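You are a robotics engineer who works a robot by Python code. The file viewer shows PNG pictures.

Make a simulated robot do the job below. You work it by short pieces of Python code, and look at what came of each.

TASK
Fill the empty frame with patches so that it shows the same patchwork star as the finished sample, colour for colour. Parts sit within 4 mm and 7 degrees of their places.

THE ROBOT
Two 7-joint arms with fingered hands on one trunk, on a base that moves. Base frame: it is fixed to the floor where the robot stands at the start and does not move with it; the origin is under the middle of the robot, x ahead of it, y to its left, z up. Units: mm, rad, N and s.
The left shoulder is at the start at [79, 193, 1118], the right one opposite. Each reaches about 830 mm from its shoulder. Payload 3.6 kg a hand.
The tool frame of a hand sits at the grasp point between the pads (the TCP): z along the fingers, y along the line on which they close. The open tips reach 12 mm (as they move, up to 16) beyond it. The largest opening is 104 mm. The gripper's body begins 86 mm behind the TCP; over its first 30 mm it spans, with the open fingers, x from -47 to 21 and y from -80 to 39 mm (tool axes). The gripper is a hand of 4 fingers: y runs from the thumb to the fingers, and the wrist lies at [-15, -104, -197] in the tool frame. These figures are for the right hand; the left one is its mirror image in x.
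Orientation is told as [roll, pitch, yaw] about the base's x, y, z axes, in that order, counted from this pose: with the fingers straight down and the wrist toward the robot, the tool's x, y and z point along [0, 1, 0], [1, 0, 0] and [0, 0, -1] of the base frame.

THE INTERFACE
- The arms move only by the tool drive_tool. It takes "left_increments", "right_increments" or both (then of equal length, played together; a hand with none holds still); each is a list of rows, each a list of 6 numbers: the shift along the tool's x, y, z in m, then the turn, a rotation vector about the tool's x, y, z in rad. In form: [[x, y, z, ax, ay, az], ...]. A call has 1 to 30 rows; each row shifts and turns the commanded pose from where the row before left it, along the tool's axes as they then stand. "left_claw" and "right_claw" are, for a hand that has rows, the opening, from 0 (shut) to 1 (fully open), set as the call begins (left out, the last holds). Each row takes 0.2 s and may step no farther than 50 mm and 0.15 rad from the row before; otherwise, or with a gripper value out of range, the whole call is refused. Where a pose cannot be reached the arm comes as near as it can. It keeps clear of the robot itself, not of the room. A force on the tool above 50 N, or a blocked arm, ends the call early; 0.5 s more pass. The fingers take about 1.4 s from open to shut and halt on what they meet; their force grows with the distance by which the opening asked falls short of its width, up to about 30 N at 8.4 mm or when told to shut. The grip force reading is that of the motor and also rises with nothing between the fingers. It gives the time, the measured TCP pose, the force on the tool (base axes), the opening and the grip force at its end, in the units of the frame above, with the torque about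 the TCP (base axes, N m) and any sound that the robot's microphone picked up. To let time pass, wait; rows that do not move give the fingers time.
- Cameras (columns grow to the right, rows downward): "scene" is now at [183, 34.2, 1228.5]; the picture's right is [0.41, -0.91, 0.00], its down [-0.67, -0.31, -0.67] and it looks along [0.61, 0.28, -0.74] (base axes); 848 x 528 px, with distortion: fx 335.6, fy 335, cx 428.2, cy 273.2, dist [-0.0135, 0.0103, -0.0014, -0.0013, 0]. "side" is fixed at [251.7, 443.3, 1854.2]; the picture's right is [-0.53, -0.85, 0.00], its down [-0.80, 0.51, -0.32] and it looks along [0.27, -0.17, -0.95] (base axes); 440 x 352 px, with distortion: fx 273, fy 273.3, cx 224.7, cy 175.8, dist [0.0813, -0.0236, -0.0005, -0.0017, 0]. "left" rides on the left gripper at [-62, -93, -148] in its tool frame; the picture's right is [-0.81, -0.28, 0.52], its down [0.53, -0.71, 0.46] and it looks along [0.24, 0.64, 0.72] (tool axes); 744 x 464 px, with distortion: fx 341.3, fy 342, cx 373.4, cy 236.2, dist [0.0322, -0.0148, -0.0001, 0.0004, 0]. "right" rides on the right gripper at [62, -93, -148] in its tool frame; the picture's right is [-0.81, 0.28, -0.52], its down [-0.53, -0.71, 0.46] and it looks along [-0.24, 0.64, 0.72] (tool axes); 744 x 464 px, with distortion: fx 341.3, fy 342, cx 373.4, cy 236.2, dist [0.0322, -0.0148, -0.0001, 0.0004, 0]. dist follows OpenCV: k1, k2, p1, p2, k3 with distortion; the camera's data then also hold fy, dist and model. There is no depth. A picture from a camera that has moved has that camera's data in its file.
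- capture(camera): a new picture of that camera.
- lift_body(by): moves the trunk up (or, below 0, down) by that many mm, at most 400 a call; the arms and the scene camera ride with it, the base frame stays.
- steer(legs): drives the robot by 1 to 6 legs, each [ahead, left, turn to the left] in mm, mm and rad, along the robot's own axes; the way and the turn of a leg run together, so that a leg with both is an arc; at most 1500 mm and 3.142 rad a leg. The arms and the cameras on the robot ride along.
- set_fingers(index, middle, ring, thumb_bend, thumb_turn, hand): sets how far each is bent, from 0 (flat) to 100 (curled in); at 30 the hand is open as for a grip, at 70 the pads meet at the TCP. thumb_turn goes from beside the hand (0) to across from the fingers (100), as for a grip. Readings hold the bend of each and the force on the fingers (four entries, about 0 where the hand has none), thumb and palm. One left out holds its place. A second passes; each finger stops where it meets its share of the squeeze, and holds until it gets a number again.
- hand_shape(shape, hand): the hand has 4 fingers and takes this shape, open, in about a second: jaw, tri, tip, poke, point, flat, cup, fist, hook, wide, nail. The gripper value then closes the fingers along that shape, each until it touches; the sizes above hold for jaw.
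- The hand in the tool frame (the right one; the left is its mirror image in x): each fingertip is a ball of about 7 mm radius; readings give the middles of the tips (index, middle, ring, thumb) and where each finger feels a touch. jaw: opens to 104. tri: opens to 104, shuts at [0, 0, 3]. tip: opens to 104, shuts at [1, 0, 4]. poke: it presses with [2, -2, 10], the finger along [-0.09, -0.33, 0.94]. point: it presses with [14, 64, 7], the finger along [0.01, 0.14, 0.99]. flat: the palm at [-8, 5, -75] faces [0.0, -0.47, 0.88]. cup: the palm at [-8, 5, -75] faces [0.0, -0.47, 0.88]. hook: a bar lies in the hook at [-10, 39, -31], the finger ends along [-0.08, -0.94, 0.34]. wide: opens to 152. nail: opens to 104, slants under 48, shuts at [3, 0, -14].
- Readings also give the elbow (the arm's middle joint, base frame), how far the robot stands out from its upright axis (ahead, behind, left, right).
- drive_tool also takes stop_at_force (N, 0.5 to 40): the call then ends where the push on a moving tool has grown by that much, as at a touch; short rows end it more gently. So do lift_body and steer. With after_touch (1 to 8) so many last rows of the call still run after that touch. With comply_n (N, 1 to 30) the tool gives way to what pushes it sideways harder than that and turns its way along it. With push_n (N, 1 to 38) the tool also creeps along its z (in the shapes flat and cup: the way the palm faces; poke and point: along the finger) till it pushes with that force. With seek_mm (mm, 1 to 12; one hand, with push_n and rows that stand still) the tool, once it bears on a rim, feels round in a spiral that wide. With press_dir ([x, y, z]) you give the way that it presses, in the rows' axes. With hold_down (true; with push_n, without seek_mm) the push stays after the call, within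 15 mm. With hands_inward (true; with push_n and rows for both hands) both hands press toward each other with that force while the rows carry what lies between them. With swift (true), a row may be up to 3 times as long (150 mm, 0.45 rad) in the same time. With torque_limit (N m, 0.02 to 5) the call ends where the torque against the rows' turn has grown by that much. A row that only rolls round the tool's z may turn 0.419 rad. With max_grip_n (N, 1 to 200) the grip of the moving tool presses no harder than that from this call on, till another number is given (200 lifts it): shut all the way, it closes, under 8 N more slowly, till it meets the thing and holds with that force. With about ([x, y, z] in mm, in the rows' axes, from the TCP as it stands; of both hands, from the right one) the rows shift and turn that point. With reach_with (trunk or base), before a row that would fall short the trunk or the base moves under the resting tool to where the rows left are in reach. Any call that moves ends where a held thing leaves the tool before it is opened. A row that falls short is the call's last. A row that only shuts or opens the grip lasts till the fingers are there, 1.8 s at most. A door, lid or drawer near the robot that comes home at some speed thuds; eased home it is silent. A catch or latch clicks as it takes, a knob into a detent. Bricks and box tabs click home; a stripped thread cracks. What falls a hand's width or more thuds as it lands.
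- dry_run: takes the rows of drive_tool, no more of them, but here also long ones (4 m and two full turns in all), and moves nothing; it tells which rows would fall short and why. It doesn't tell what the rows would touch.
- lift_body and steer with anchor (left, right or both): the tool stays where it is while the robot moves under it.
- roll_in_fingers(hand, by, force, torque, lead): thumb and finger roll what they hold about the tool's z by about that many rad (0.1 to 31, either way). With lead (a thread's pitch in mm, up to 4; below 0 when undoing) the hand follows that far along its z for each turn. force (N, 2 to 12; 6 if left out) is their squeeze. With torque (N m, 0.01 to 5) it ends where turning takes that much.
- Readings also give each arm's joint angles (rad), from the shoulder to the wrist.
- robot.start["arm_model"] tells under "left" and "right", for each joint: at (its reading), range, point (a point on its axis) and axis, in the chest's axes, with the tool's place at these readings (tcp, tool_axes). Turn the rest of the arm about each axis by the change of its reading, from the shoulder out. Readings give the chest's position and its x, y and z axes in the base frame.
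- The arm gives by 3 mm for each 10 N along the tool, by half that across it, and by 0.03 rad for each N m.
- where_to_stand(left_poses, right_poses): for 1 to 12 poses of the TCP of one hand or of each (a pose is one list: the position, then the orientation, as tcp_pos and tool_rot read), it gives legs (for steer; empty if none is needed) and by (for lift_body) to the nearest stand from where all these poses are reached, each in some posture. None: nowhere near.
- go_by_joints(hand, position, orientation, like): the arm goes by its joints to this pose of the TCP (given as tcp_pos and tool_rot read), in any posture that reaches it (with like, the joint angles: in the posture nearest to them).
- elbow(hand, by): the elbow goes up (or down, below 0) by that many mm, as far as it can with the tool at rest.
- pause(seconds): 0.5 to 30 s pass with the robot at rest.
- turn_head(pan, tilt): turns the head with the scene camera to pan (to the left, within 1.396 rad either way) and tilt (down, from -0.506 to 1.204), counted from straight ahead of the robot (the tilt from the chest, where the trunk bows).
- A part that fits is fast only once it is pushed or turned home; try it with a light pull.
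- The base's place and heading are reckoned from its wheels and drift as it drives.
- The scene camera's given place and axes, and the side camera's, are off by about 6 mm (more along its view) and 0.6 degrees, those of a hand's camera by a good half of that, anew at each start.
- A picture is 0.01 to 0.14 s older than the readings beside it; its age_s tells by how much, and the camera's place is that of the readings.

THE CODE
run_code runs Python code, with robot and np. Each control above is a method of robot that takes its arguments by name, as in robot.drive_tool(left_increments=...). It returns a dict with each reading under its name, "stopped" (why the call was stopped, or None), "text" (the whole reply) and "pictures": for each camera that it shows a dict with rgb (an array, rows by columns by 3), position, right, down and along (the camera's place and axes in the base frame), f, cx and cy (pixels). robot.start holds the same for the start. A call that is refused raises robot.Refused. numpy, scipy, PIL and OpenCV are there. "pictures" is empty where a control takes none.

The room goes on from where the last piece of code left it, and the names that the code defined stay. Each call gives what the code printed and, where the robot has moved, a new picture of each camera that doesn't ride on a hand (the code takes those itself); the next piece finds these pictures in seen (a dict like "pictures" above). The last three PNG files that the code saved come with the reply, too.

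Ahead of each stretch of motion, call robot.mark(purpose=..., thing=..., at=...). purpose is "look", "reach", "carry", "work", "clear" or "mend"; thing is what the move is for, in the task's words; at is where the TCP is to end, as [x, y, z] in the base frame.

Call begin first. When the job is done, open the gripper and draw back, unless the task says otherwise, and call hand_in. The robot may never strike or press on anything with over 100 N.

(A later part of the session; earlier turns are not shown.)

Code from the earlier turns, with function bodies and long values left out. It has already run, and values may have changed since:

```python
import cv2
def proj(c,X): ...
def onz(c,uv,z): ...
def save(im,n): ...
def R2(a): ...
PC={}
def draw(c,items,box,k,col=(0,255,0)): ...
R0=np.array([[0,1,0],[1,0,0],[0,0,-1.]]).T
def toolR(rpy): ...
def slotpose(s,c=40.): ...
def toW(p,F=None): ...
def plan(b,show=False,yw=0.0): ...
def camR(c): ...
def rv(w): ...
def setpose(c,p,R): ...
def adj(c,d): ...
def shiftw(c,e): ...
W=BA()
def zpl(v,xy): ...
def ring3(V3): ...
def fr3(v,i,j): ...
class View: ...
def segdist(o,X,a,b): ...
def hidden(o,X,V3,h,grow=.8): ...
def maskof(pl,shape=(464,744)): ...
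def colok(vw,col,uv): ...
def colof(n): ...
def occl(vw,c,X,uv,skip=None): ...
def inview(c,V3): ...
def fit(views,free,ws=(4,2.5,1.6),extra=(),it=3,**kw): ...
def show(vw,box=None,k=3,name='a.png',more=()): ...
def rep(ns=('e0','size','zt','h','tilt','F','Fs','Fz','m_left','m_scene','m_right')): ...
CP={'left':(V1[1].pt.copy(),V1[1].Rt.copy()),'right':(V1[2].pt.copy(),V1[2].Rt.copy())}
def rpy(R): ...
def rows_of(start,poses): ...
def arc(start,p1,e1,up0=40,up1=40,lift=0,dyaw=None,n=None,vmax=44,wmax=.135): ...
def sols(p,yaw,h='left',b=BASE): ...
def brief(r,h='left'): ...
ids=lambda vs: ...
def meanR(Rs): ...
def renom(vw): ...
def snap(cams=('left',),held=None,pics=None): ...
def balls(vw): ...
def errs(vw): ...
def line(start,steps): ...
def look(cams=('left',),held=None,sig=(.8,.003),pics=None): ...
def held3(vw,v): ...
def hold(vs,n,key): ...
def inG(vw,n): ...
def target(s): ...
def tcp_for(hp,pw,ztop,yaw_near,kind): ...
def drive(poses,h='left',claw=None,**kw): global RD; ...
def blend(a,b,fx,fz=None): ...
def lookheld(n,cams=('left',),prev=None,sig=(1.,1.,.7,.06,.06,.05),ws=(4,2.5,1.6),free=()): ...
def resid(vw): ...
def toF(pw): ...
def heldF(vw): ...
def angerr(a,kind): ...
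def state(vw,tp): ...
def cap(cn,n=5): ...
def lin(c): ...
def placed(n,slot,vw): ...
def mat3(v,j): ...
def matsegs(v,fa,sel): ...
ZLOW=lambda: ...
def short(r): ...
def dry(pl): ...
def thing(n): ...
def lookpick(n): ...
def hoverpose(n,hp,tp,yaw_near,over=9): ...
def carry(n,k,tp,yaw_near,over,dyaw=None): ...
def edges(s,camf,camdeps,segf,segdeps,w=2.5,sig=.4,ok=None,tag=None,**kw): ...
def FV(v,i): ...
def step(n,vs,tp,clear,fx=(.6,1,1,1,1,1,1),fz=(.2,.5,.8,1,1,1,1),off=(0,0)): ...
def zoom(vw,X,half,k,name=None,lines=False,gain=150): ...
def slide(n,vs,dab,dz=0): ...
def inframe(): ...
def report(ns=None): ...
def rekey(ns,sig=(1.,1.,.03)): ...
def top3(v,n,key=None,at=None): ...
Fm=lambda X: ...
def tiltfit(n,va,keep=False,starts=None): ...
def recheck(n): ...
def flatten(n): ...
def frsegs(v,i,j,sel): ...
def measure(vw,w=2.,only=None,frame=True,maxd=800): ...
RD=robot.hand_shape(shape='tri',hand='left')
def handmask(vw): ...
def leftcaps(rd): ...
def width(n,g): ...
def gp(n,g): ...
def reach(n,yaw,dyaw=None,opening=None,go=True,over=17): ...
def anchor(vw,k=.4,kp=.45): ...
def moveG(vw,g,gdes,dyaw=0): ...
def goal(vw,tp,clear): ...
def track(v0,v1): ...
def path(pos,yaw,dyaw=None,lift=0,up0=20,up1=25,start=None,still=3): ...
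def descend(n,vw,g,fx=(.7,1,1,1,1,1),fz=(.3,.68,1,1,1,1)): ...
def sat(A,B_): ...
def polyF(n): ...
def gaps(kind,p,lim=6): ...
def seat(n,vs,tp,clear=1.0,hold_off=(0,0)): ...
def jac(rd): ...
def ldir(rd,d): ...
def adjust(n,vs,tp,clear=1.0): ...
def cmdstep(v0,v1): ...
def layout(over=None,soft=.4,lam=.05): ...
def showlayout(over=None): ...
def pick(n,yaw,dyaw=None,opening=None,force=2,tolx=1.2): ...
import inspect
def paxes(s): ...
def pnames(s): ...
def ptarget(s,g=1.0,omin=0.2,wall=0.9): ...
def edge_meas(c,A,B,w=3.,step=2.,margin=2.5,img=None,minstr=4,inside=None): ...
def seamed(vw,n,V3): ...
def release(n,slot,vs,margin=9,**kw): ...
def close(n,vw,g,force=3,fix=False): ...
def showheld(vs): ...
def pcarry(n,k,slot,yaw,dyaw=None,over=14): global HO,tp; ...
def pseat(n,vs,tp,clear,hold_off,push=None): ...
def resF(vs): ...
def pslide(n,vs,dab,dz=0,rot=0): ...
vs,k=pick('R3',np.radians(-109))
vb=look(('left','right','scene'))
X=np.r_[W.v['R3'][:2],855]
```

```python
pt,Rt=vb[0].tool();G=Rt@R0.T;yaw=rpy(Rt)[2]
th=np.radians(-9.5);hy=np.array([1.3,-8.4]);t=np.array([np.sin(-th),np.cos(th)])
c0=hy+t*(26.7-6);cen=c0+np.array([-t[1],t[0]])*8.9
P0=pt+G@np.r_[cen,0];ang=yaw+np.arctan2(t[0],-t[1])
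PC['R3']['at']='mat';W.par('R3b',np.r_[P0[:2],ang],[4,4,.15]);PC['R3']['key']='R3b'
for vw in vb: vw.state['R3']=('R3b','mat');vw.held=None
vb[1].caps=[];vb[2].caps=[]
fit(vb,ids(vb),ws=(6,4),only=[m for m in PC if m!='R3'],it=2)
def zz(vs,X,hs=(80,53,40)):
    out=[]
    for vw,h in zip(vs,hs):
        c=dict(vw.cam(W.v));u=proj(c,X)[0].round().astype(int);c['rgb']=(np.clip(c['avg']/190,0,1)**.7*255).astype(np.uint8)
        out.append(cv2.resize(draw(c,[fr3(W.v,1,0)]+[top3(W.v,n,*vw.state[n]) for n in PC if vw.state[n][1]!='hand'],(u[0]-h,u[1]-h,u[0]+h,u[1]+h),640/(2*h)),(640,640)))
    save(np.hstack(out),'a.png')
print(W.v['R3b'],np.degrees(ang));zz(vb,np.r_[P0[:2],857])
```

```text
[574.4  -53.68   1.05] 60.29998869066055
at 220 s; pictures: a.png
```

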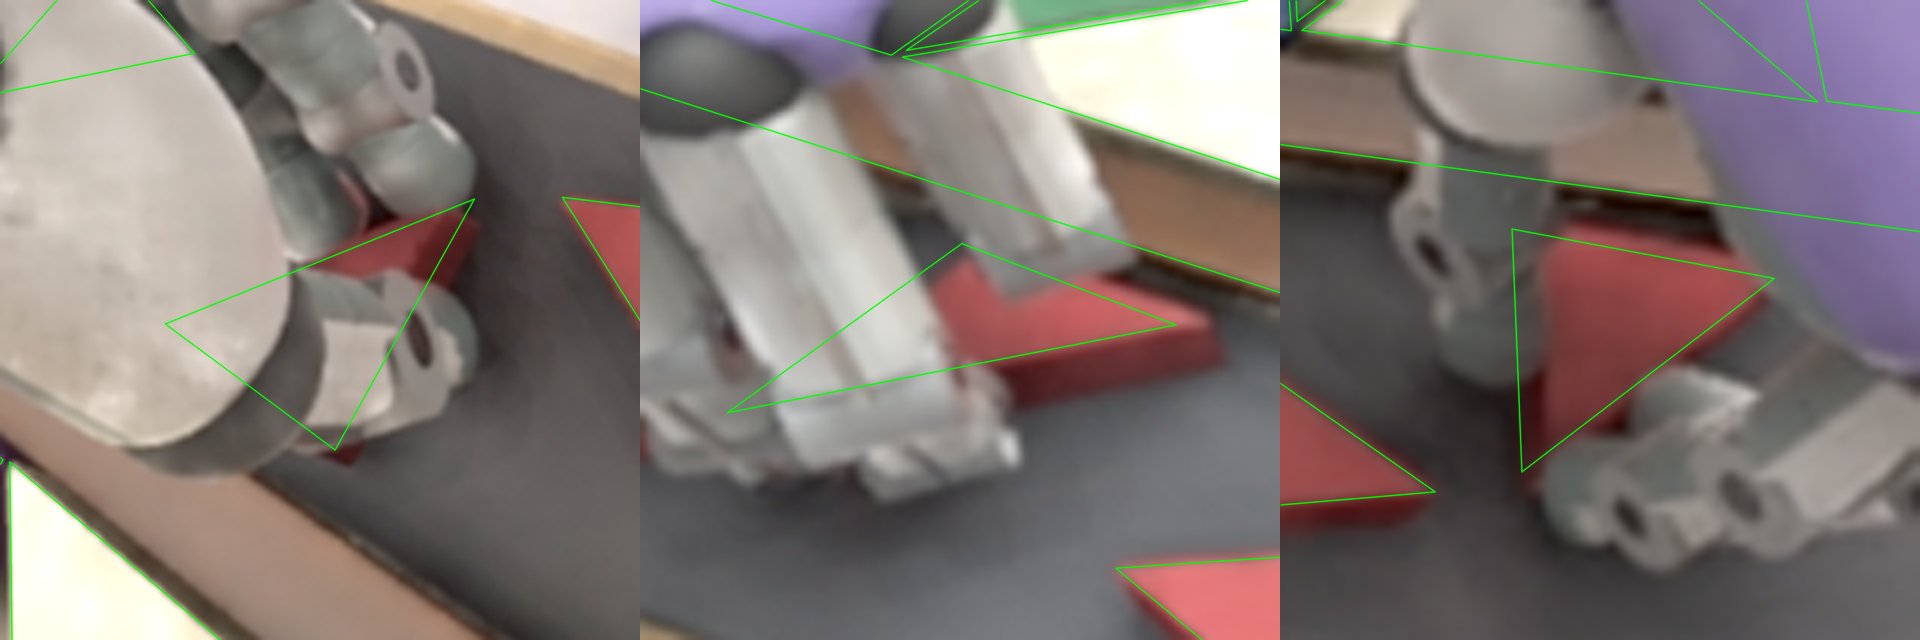

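```python
W.v['R3b'][:2]+=np.array([np.cos(ang-np.pi/2),np.sin(ang-np.pi/2)])*5;W.pr['R3b']=(W.v['R3b'].copy(),np.array([3,3,.1]))
print(fit(vb,ids(vb)+['R3b'],ws=(3,2.5,1.6)),W.v['R3b'],np.degrees(W.v['R3b'][2]),W.sd['R3b']);zz(vb,np.r_[P0[:2],857])
for m in ('R3','R2','R4'): print(m,polyF(m))
print('tcp',Fm(pt[None]))
```

```text
(1388, 0.104) [577.46 -56.4    1.07] 61.516929276554045 [0.15 0.14 0.01]
R3 [[-103.3     4.96]
 [-141.12    6.36]
 [-104.7   -32.87]]
R2 [[-156.42   59.33]
 [-147.54   22.53]
 [-119.62   68.21]]
R4 [[-158.9   -88.82]
 [-122.98 -100.76]
 [-146.95  -52.9 ]]
tcp [[-131.45    1.66    6.26]]
at 220 s; pictures: a.png
```

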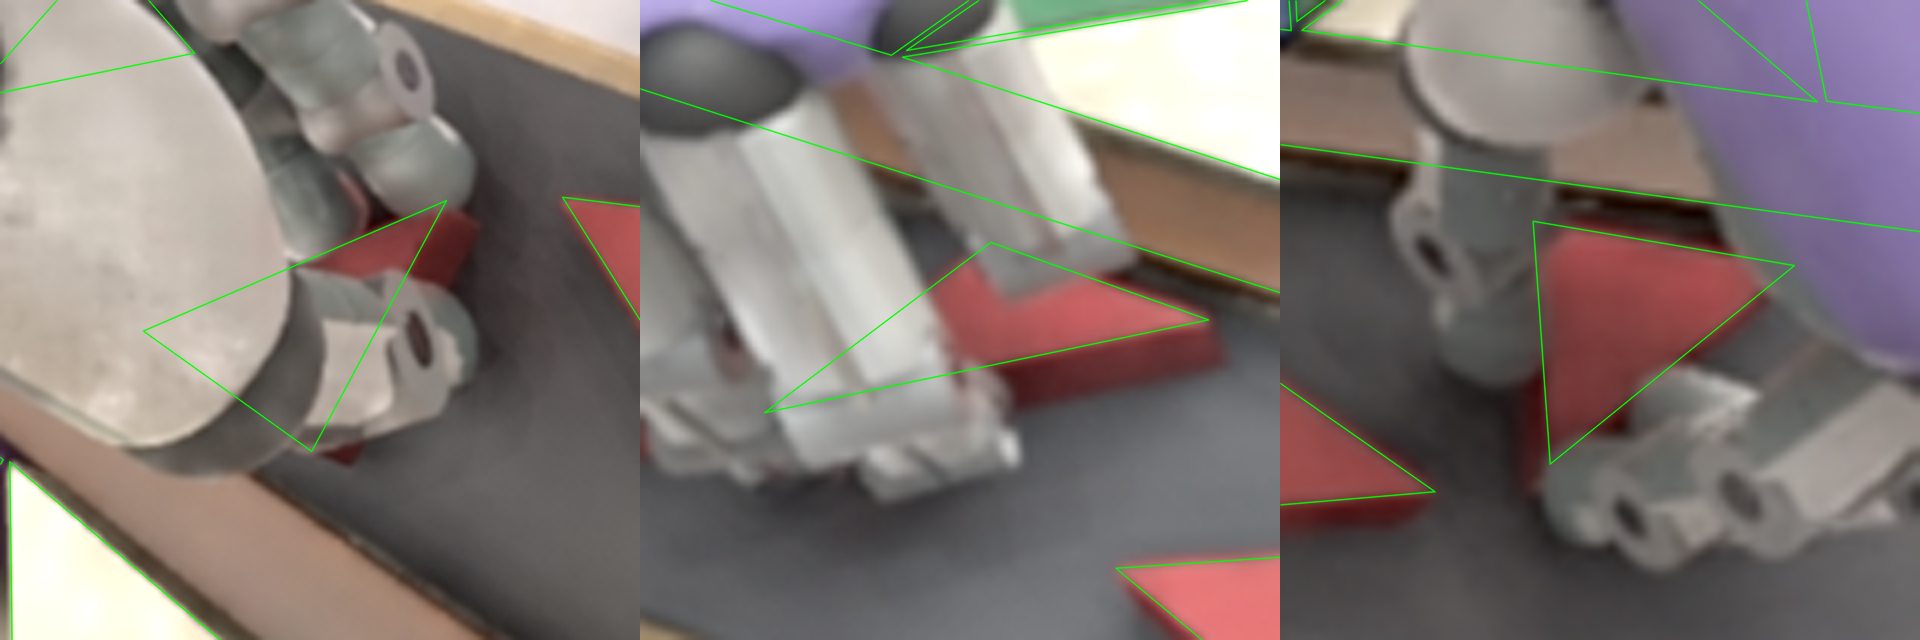

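```python
def testseq(seq,start=None):
    pl=[];cur=start or CP['left'];y=np.degrees(rpy(cur[1])[2])
    for xy,yaw in seq:
        m=int(abs(yaw-y)//60)+1
        for i in range(1,m+1): pl.append((cur[0]+(np.r_[xy,880]-cur[0])*i/m,toolR([0,0,np.radians(y+(yaw-y)*i/m)])))
        cur=pl[-1];y=yaw
    return len(pl),robot.dry_run(left_increments=rows_of(start or CP['left'],pl))['text'][:420]
sw=lambda s:toW(slotpose(s),W.v['F'])[:2]
pw=lambda n:W.v[PC[n]['key']][:2]
print(testseq([((560,-60),61),(sw('rR'),64)]))
print(testseq([((560,-60),61),(sw('rN'),-26)]))
print(testseq([(pw('R4'),-135),(sw('rL'),-116)]))
print(testseq([(pw('R2'),-193),(sw('rN'),-26)]))
print(testseq([(sw('rF'),-206)]))
print(testseq([(sw('iNL'),-206)]))
print(testseq([(sw('rF'),154)]))
print(testseq([(pw('R1'),-121)]))
print(testseq([(pw('K1'),-167)]))
print(testseq([(pw('B1'),-205)]))
```

```text
(4, 'every row is in reach\nleft fingertips at the last pose, as now bent (base frame): [[738.0, -54.0, 874.0], [723.0, -42.0, 874.0], [701.0, -50.0, 935.0], [720.0, -68.0, 875.0]]')
(5, 'every row is in reach\nleft fingertips at the last pose, as now bent (base frame): [[643.0, -67.0, 874.0], [655.0, -51.0, 874.0], [647.0, -30.0, 935.0], [629.0, -49.0, 875.0]]')
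(2, 'every row is in reach\nleft fingertips at the last pose, as now bent (base frame): [[630.0, 28.0, 874.0], [646.0, 16.0, 874.0], [667.0, 24.0, 935.0], [649.0, 43.0, 875.0]]')
(5, 'every row is in reach\nleft fingertips at the last pose, as now bent (base frame): [[643.0, -67.0, 874.0], [655.0, -51.0, 874.0], [647.0, -30.0, 935.0], [629.0, -48.0, 875.0]]')
(2, 'left hand would fall short: row 2 (row 2: joint 6, 7 at its end (1 is at the shoulder); short by 16.0 mm and 0.14 rad; no clear posture reaches the last pose from here; it does with the base 100.0 mm ahead and 0.0 to the left; it does with the tool turned by [-0.122, -0.227, 0.0] rad about the base axes; with reach_with the robot looks for a place from which the rows are in reach)\nleft fingertips at the last pose, as')
(2, 'every row is in reach\nleft fingertips at the last pose, as now bent (base frame): [[650.0, 16.0, 874.0], [638.0, 0.0, 874.0], [646.0, -22.0, 935.0], [664.0, -3.0, 875.0]]')
(5, 'left hand would fall short: row 5 (row 5: joint 3, 6, 7 at its end (1 is at the shoulder); short by 5.0 mm and 0.105 rad; no clear posture reaches the last pose from here; it does with the base 100.0 mm ahead and 0.0 to the left; it does with the tool turned by [-0.122, -0.227, 0.0] rad about the base axes; with reach_with the robot looks for a place from which the rows are in reach)\nleft fingertips at the last pose,')
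(1, 'every row is in reach\nleft fingertips at the last pose, as now bent (base frame): [[414.0, 599.0, 876.0], [428.0, 586.0, 876.0], [450.0, 592.0, 937.0], [433.0, 612.0, 877.0]]')
(1, 'left hand would fall short: row 1 (row 1: joint 6, 7 at its end (1 is at the shoulder); short by 12.0 mm and 0.035 rad; the last pose is in reach with the trunk moved by -50.0 mm; with reach_with the robot looks for a place from which the rows are in reach)\nleft fingertips at the last pose, as now bent (base frame): [[706.0, 329.0, 876.0], [706.0, 309.0, 876.0], [726.0, 297.0, 937.0], [728.0, 324.0, 877.0]]')
(2, 'left hand would fall short: row 2 (row 2: joint 6, 7 at its end (1 is at the shoulder); short by 16.0 mm and 0.087 rad; another posture of the arm reaches the last pose; with reach_with the robot looks for a place from which the rows are in reach)\nleft fingertips at the last pose, as now bent (base frame): [[730.0, 174.0, 875.0], [718.0, 159.0, 875.0], [727.0, 137.0, 936.0], [745.0, 156.0, 876.0]]')
at 220 s; pictures: scene, side
```

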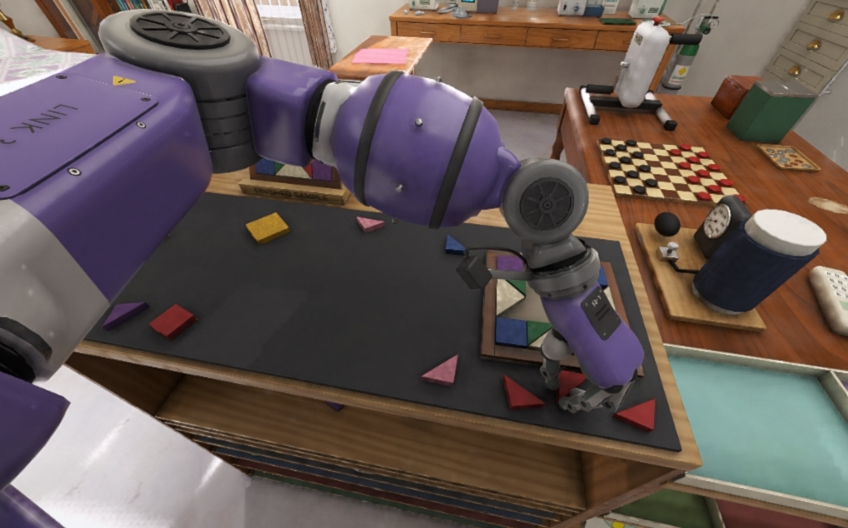

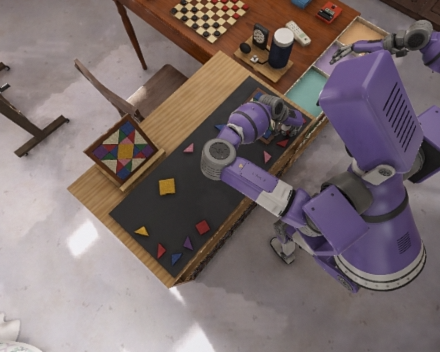

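```python
d=np.r_[R2(W.v['F'][2])@np.array([-18.,-6.]),0.4]
robot.mark(purpose='mend',thing=thing('R3'),at=[float(x) for x in CP['left'][0]+d])
r=drive(line(CP['left'],[d*.2,d*.3,d*.3,d*.2]));print(short(r),r.get('left_touch'))
robot.mark(purpose='clear',thing=thing('R3'),at=[float(x) for x in CP['left'][0]+[0,0,24]])
r=drive(line(CP['left'],[[0,0,0],[0,0,1],[0,0,4],[0,0,8],[0,0,11]]),claw=16/104);print(short(r))
W.par('R3c',W.v['R3b']+np.r_[d[:2],0],[4,4,.15]);PC['R3']['key']='R3c'
vb=look(('left','right','scene'))
fit(vb,ids(vb),ws=(6,4),only=[m for m in PC if m!='R3'],it=2)
print(fit(vb,ids(vb)+['R3c'],ws=(6,4,2.5,1.6)),W.v['R3c'],np.degrees(W.v['R3c'][2]),W.sd['R3c']);zz(vb,np.r_[W.v['R3c'][:2],857]);anchor(vb[0])
print(polyF('R3'))
```

```text
t 221.6 F [-0.4, -0.4, -0.4] gap 2.0 ff [0.0, 0.1, 0.0, 0.1, 0.0, 0.1] elbow [518.0, 293.8, 1137.4] q [2.23, 0.47, -1.87, 1.94, 2.01, -0.78, -0.76] None
t 223.7 F [-0.4, -1.0, -1.0] gap 15.0 ff [0.0, 0.0, 0.0, 0.0, 0.1, 0.1] elbow [515.0, 301.2, 1146.3] q [2.26, 0.48, -1.83, 1.95, 2.04, -0.82, -0.74]
(1150, 0.09) [564.24 -71.12   1.21] 69.31410294411158 [0.23 0.18 0.01]
[[-122.29   -3.1 ]
 [-159.96   -6.85]
 [-118.54  -40.77]]
at 224 s; pictures: scene, side, a.png
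```

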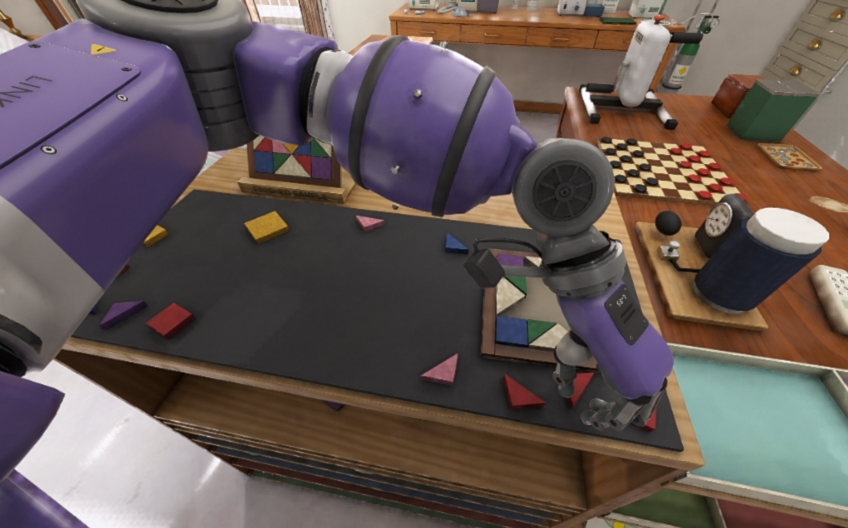

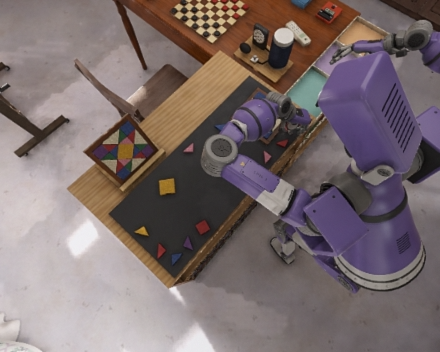

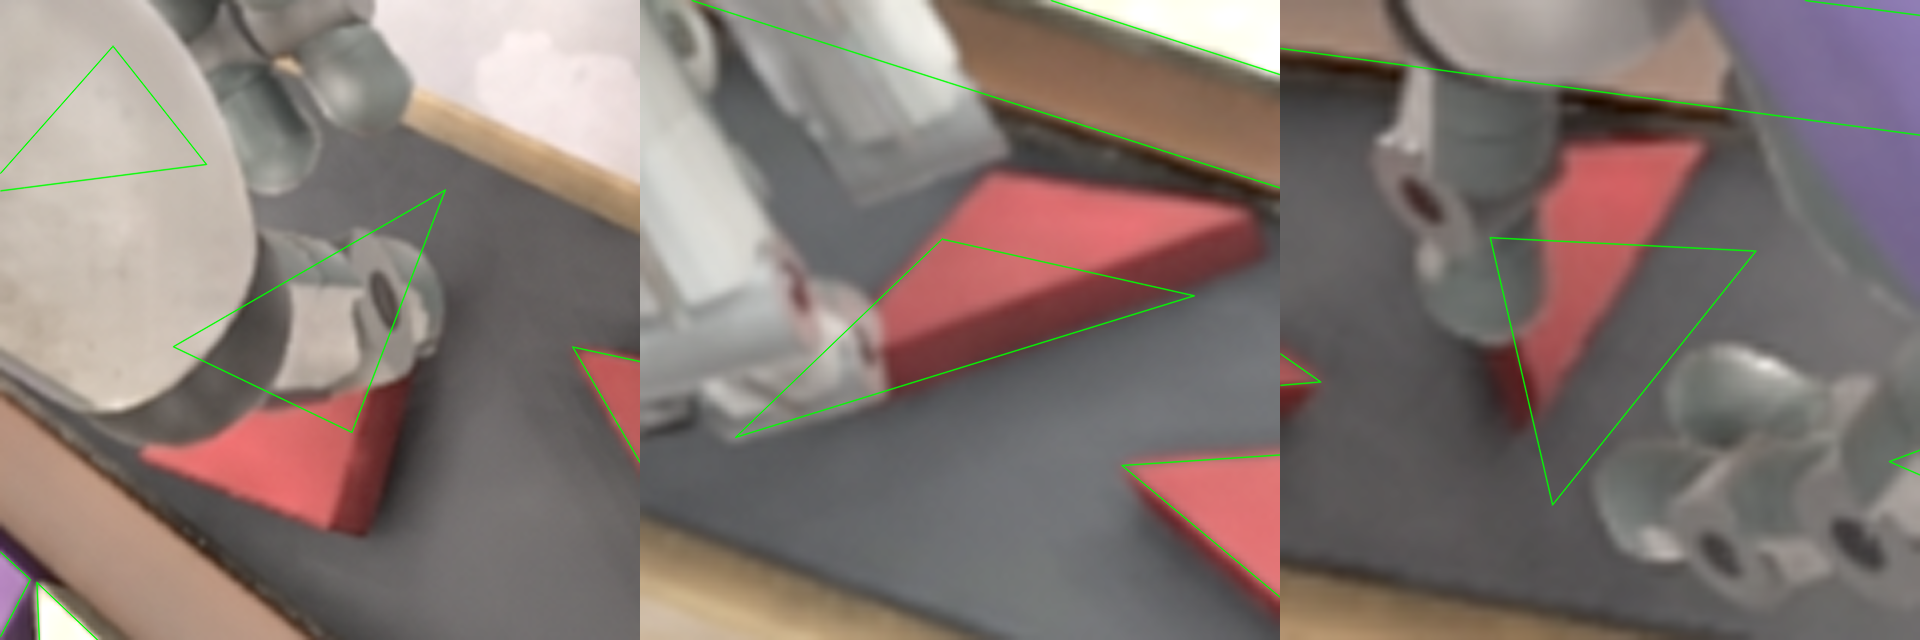

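```python
X0=np.r_[564.24,-71.12,857]
def unz(vw,h,xy):
    c=vw.cam(W.v);u=proj(c,X0)[0].round();return onz(c,u-h+(np.array(xy,float)+.5)*2*h/640-.5,857.4)
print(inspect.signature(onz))
A=np.ravel(unz(vb[1],53,(355,172)));B_=np.ravel(unz(vb[1],53,(612,210)));print(A,B_,np.linalg.norm(A-B_))
u=(B_-A)[:2]/np.linalg.norm((B_-A)[:2]);w=np.array([u[1],-u[0]]);cen=A[:2]+(u+w)*37.7/3;ang=np.arctan2(*(-(u+w))[::-1])
W.par('R3c',np.r_[cen,ang],[3,3,.1])
print(fit(vb,ids(vb)+['R3c'],ws=(4,2.5,1.6)),W.v['R3c'],np.degrees(W.v['R3c'][2]),W.sd['R3c']);zz(vb,np.r_[W.v['R3c'][:2],857])
print(polyF('R3'),np.degrees(toF(W.v['R3c'])[2]))
```

```text
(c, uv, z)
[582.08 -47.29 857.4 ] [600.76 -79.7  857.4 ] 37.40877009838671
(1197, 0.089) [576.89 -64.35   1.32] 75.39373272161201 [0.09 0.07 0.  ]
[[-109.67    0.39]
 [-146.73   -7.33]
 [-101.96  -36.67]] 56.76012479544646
at 224 s; pictures: a.png
```

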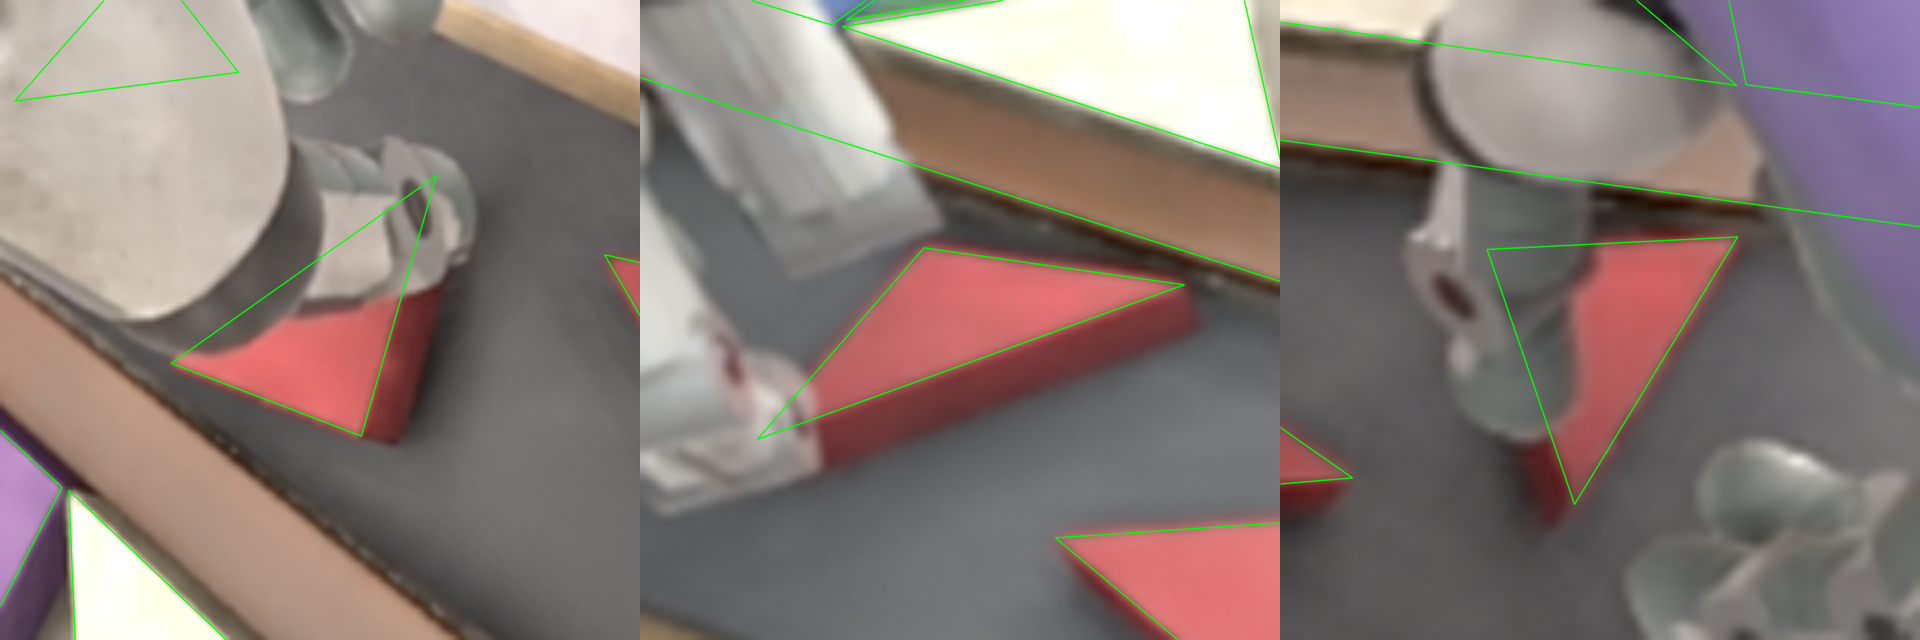

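```python
def pdist(x,V): return -cv2.pointPolygonTest(V.astype(np.float32),(float(x[0]),float(x[1])),True)
pt,Rt=vb[0].tool();ft=np.array(RD['left_fingertips'])[[0,1,3]];tips=Fm(pt+ft@Rt.T);print(tips,Fm(pt[None]))
V=polyF('R3');e=(V[1]-V[0])/np.linalg.norm(V[1]-V[0]);nn=np.array([e[1],-e[0]]);print(e,nn)
s0=V[0]+e*25+nn*11;d0=s0-tips[2,:2];pd=np.array([-.22,-.975])
for L in (0,6,12,19):
    T=tips[:,:2]+d0+pd*L;print(L,T.round(1).tolist(),{m:[round(pdist(x,polyF(m))-7,1) for x in T] for m in ('R2','R3','R4')})
print(d0,Fm(mat3(W.v,0)))
```

```text
[[-166.92  -10.95   25.3 ]
 [-152.49  -22.53   25.72]
 [-140.05    8.     26.29]] [[-150.38   -4.87   29.55]]
[-0.98 -0.2 ] [-0.2   0.98]
0 [[-163.3, -12.9], [-148.8, -24.5], [-136.4, 6.1]] {'R2': [31.8, 40.0, 12.9], 'R3': [10.4, 8.5, 4.0], 'R4': [36.2, 21.5, 52.9]}
6 [[-164.6, -18.7], [-150.1, -30.3], [-137.7, 0.2]] {'R2': [37.7, 45.9, 17.4], 'R3': [14.2, 14.1, -1.5], 'R4': [31.4, 15.8, 46.9]}
12 [[-165.9, -24.6], [-151.5, -36.2], [-139.0, -5.6]] {'R2': [43.6, 51.8, 22.4], 'R3': [18.8, 19.7, -6.9], 'R4': [27.1, 10.3, 40.9]}
19 [[-167.4, -31.4], [-153.0, -43.0], [-140.6, -12.5]] {'R2': [50.5, 58.8, 28.7], 'R3': [24.8, 26.3, -6.1], 'R4': [22.7, 4.6, 33.9]}
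[ 3.66 -1.94] [[ 194.15  688.51  -12.87]
 [-145.85  699.22  -12.87]
 [-171.65 -120.05  -12.87]
 [ 168.35 -130.75  -12.87]]
at 224 s; pictures: none, as the robot has not moved
```

```python
Rf=R2(W.v['F'][2]);dz=7.6-(pt[2]-zpl(W.v,pt));a=Rf@d0;p=Rf@pd*6
pl=line(CP['left'],[np.r_[a*.8,dz*.35],np.r_[a*.2,dz*.42],[0,0,dz*.23],np.r_[p*.7,0],np.r_[p*1.2,0],np.r_[p*1.1,0],[0,0,0],np.r_[-p*.3,4],np.r_[-p*.2,10],[0,0,10]])
print(dry(pl));robot.mark(purpose='mend',thing=thing('R3'),at=[float(x) for x in pl[5][0]])
r=drive(pl,stop_at_force=None) if False else drive(pl);print(short(r))
vb=look(('left','right','scene'))
fit(vb,ids(vb),ws=(6,4),only=[m for m in PC if m!='R3'],it=2);X0=np.r_[W.v['R3c'][:2],857];zz(vb,X0);anchor(vb[0])
```

```text
every row is in reach
t 226.1 F [-0.6, -0.2, 0.2] gap 15.0 ff [0.0, 0.1, 0.0, 0.0, 0.0, 0.0] elbow [523.0, 286.6, 1146.6] q [2.24, 0.43, -1.82, 1.9, 2.04, -0.82, -0.74]
at 226 s; pictures: scene, side, a.png
```

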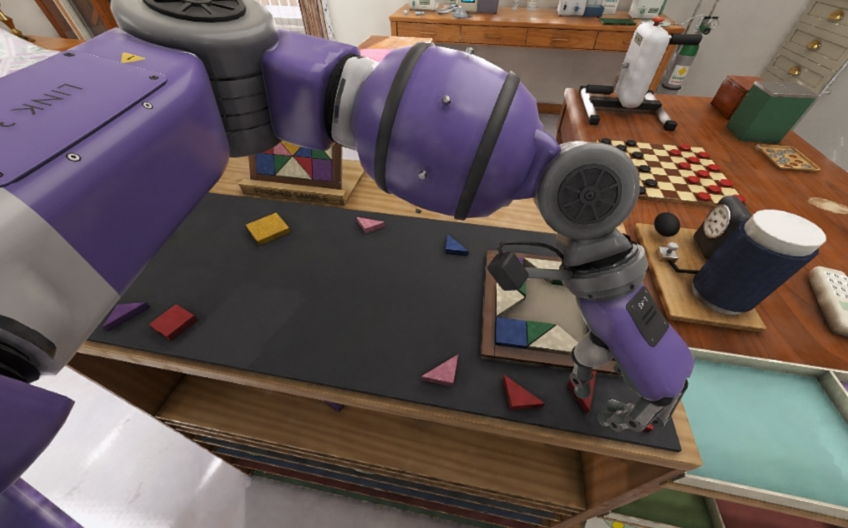

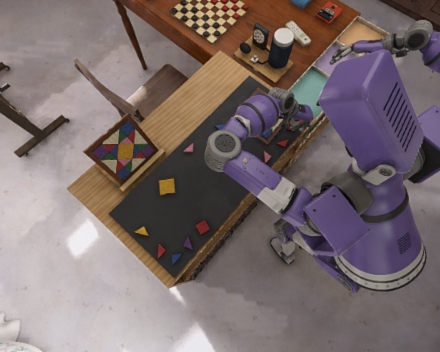

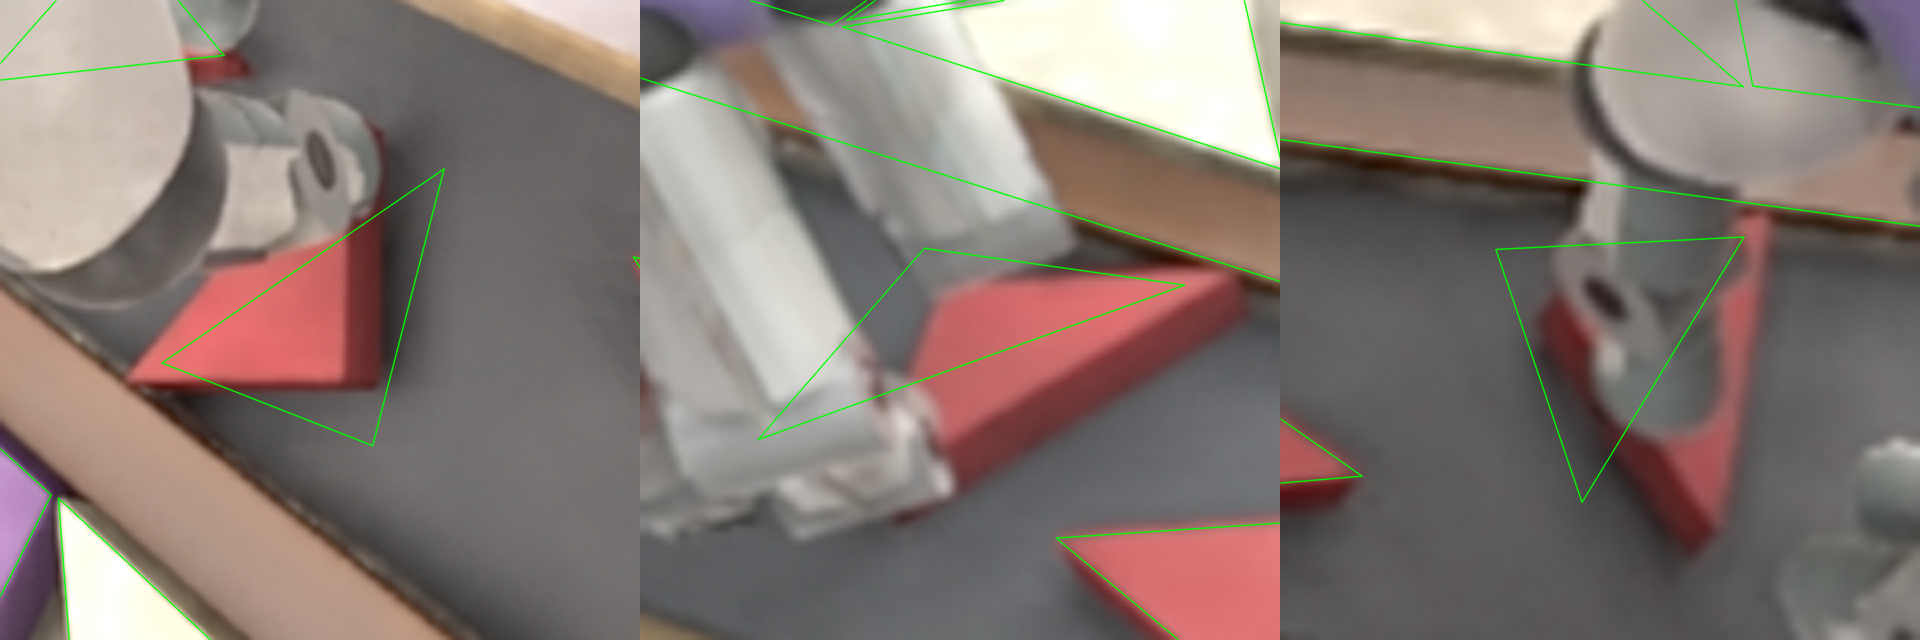

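```python
def unz(vw,h,xy):
    c=vw.cam(W.v);u=proj(c,X0)[0].round();return np.ravel(onz(c,u-h+(np.array(xy,float)+.5)*2*h/640-.5,857.4))
A=unz(vb[0],80,(345,381));B_=unz(vb[0],80,(126,380));print(A,B_,np.linalg.norm(A-B_))
u=(B_-A)[:2]/np.linalg.norm((B_-A)[:2]);w=np.array([u[1],-u[0]]);cen=A[:2]+(u+w)*37.7/3;ang=np.arctan2(*(-(u+w))[::-1])
W.par('R3c',np.r_[cen,ang],[3,3,.1])
print(fit(vb,ids(vb)+['R3c'],ws=(4,2.5,1.6)),W.v['R3c'],np.degrees(W.v['R3c'][2]),W.sd['R3c']);zz(vb,np.r_[W.v['R3c'][:2],857])
print(polyF('R3'),np.degrees(toF(W.v['R3c'])[2]),polyF('R4'))
y=np.degrees(W.v['R3c'][2])
print(testseq([(sw('rN'),-26),(pw('R3'),y),(sw('rR'),64)]))
print(testseq([(sw('rN'),-26),(pw('R1'),-121),(sw('rR'),64)]))
```

```text
[579.1 -55.9 857.4] [606.6  -82.14 857.4 ] 38.00745252524474
(1090, 0.086) [579.92 -74.24   1.6 ] 91.80594623521418 [0.11 0.09 0.01]
[[-114.57   -7.79]
 [-147.94  -25.66]
 [ -96.7   -41.16]] 73.17233830904865 [[-158.9   -88.82]
 [-122.98 -100.76]
 [-146.95  -52.9 ]]
(5, 'every row is in reach\nleft fingertips at the last pose, as now bent (base frame): [[742.0, -45.0, 876.0], [725.0, -37.0, 876.0], [701.0, -50.0, 935.0], [720.0, -69.0, 877.0]]')
(8, 'every row is in reach\nleft fingertips at the last pose, as now bent (base frame): [[742.0, -45.0, 876.0], [725.0, -37.0, 876.0], [701.0, -50.0, 935.0], [720.0, -69.0, 877.0]]')
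at 226 s; pictures: scene, side, a.png
```

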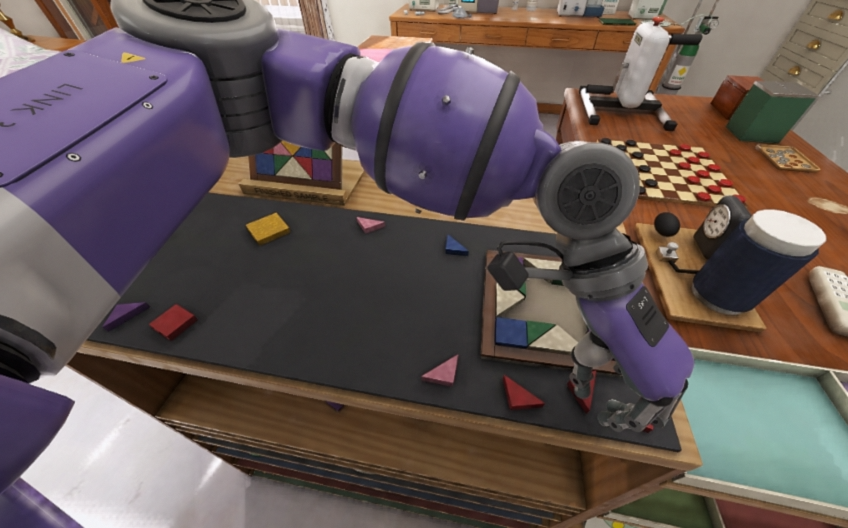

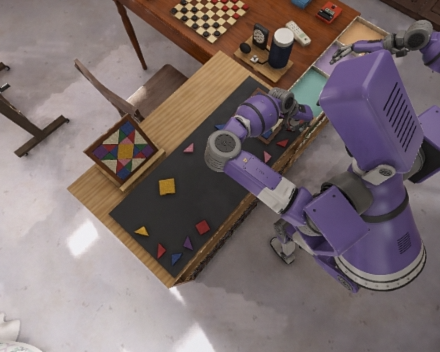

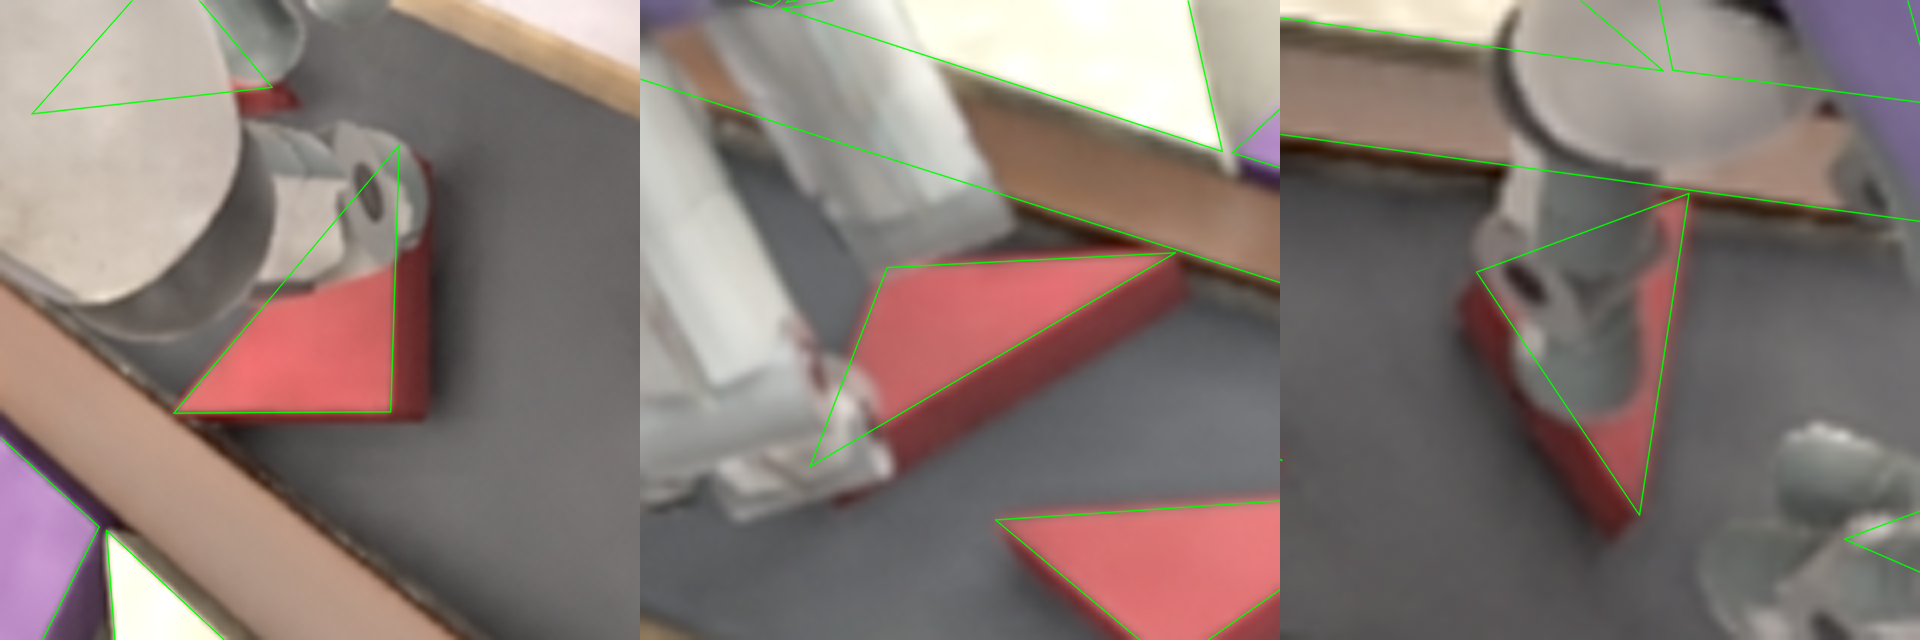

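```python
W.pr['R3c']=(W.v['R3c'].copy(),np.array([.5,.5,.02]))
vs,k=pick('R4',np.radians(-135))
```

```text
10 every row is in reach
t 228.2 F [0.6, -0.4, -0.3] gap 31.9 ff [0.0, 0.0, 0.0, 0.0, 0.0, 0.0] elbow [546.2, 191.1, 1112.5] q [2.14, 0.13, -1.7, 1.46, 2.2, -1.18, -1.24] [[-8.7, 22.9, 4.5], [9.2, 22.8, 3.5], [24.7, -6.8, -54.8], [-0.6, -24.1, 2.7]]
R4 in hand axes [ -1.57  -0.34 -24.9 ] turn -0.0 (309, 0.165) sd [0.05 0.05 0.11]
true-cmd [-0.38 -0.79  0.9 ] [ 0.77  1.98 -1.64] | true-read [-0.8  -0.53  0.83] [-0.23 -2.02 -0.58] | true-cam [0.99 0.47 0.43] [1.41 0.55 1.26]
t 229.5 F [0.6, -0.6, 0.0] gap 31.9 ff [0.0, 0.1, 0.0, 0.0, 0.0, 0.1] elbow [548.6, 191.6, 1110.9] q [2.11, 0.12, -1.73, 1.45, 2.19, -1.15, -1.26]
R4 in hand axes [-1.29  0.25 -7.42] turn -0.4 (305, 0.186) sd [0.04 0.03 0.1 ]
  asked [ -0.13   0.38 -17.41] off command [-0.38 -0.27  0.42] [ 0.99  1.08 -0.61]
  miss [-0.31  0.05 -0.42]
t 230.6 F [-0.1, 0.9, 1.0] gap 18.2 ff [1.0, 1.0, 0.0, 0.1, 2.0, 0.0] elbow [548.6, 191.6, 1110.9] q [2.11, 0.12, -1.73, 1.45, 2.19, -1.15, -1.26] [[-9.8, 15.2, 4.2], [8.8, 15.8, 3.5], [24.9, -7.2, -56.6], [0.4, -17.8, 2.9]] [[-5.0, 10.7, 3.8], [4.7, 10.6, 3.9], None, [0.5, -10.8, 4.5]]
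held H58 [-1.7   0.22 -7.41  0.1   0.06 -0.58] +- [0.19 0.14 0.24 0.42 0.43 0.49] (291, 0.174)
at 231 s; pictures: scene, side, b.png
```

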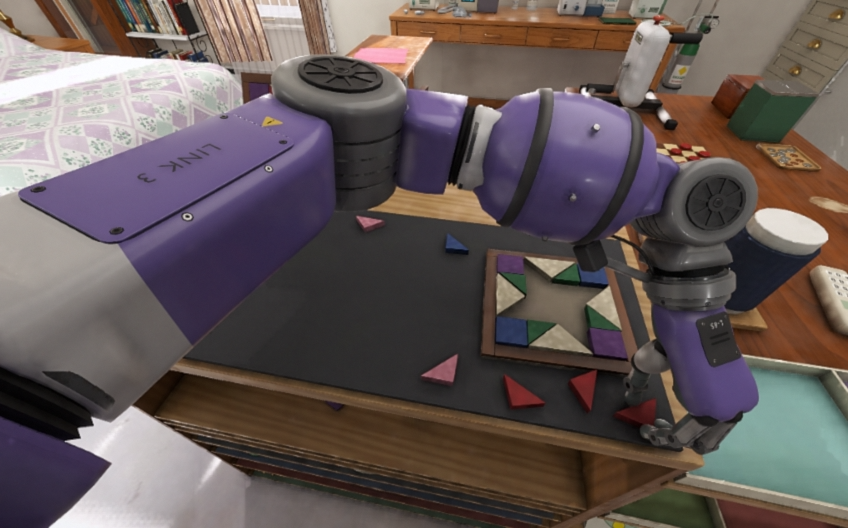

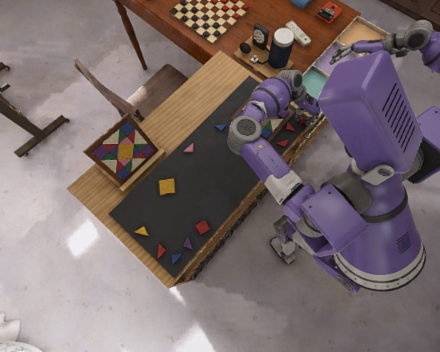

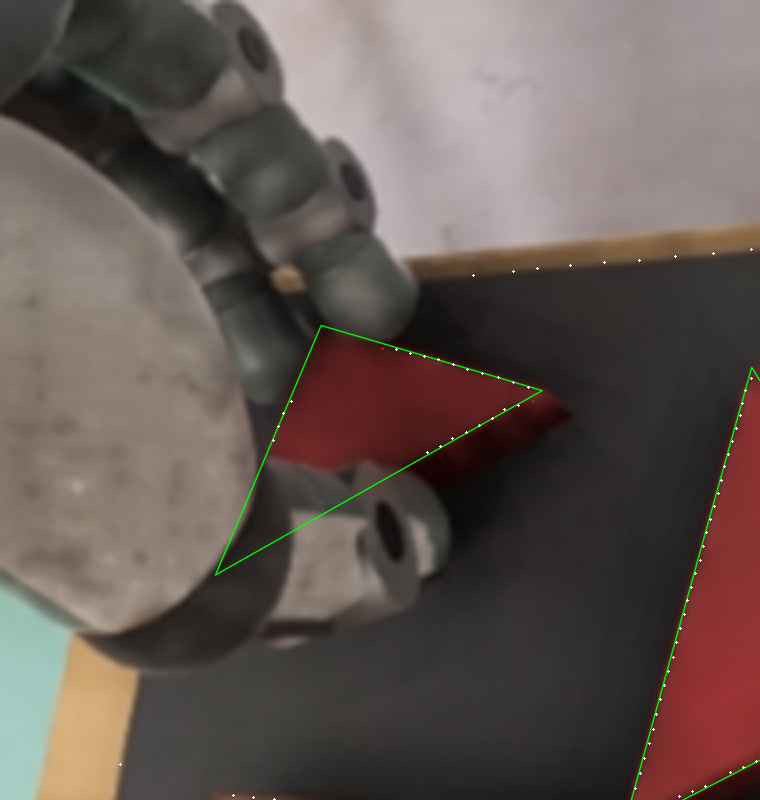

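```python
def ptarget(s,gs=.85,gc=1.15,omin=0.0,wall=1.2):
    u,w=paxes(s);sq,cr=pnames(s);best=None
    for o in np.arange(omin,1.5,.1):
        for l in np.arange(-1.5,1.55,.1):
            p=slotpose(s)+np.r_[u*o+w*l,0];G=gaps('t',p)
            c=(G[sq]-gs)**2+(G[cr]-gc)**2+16*min(0,G['wall']-wall)**2+4*sum(min(0,x-1.2)**2 for m,x in G.items() if m[0] in 'rg')
            if best is None or c<best[0]: best=(c,p,o,l,G)
    print(s,'out %.1f side %.1f'%best[2:4],best[4]);return best[1]
vs,k=pcarry('R4',k,'rL',-116,over=15)
```

```text
rL out 0.3 side -0.5 {'cL': 1.49, 'gN': 1.05, 'gL': 4.92, 'sNL': 1.13, 'wall': 1.18}
13 every row is in reach
t 233.4 F [-0.4, 0.3, -0.2] gap 18.5 ff [0.8, 0.8, 0.1, 0.0, 1.9, 0.1] elbow [504.6, 319.6, 1119.6] q [2.14, 0.56, -1.71, 1.53, 2.21, -1.2, -1.26] [[-4.8, 11.2, 4.3], [3.3, 12.0, 3.8], None, [0.0, -10.8, 4.3]]
held H59 [-1.27  0.2  -7.21 -0.64 -1.27 -0.59] +- [0.12 0.12 0.16 0.46 1.18 0.41] (1675, 0.122)
off target 1.85 -4.17 mm 0.11 deg; top 23.12, tips 14.89 over the rim; tilt [1.32 0.21]
at 233 s; pictures: scene, side, b.png, a.png
```

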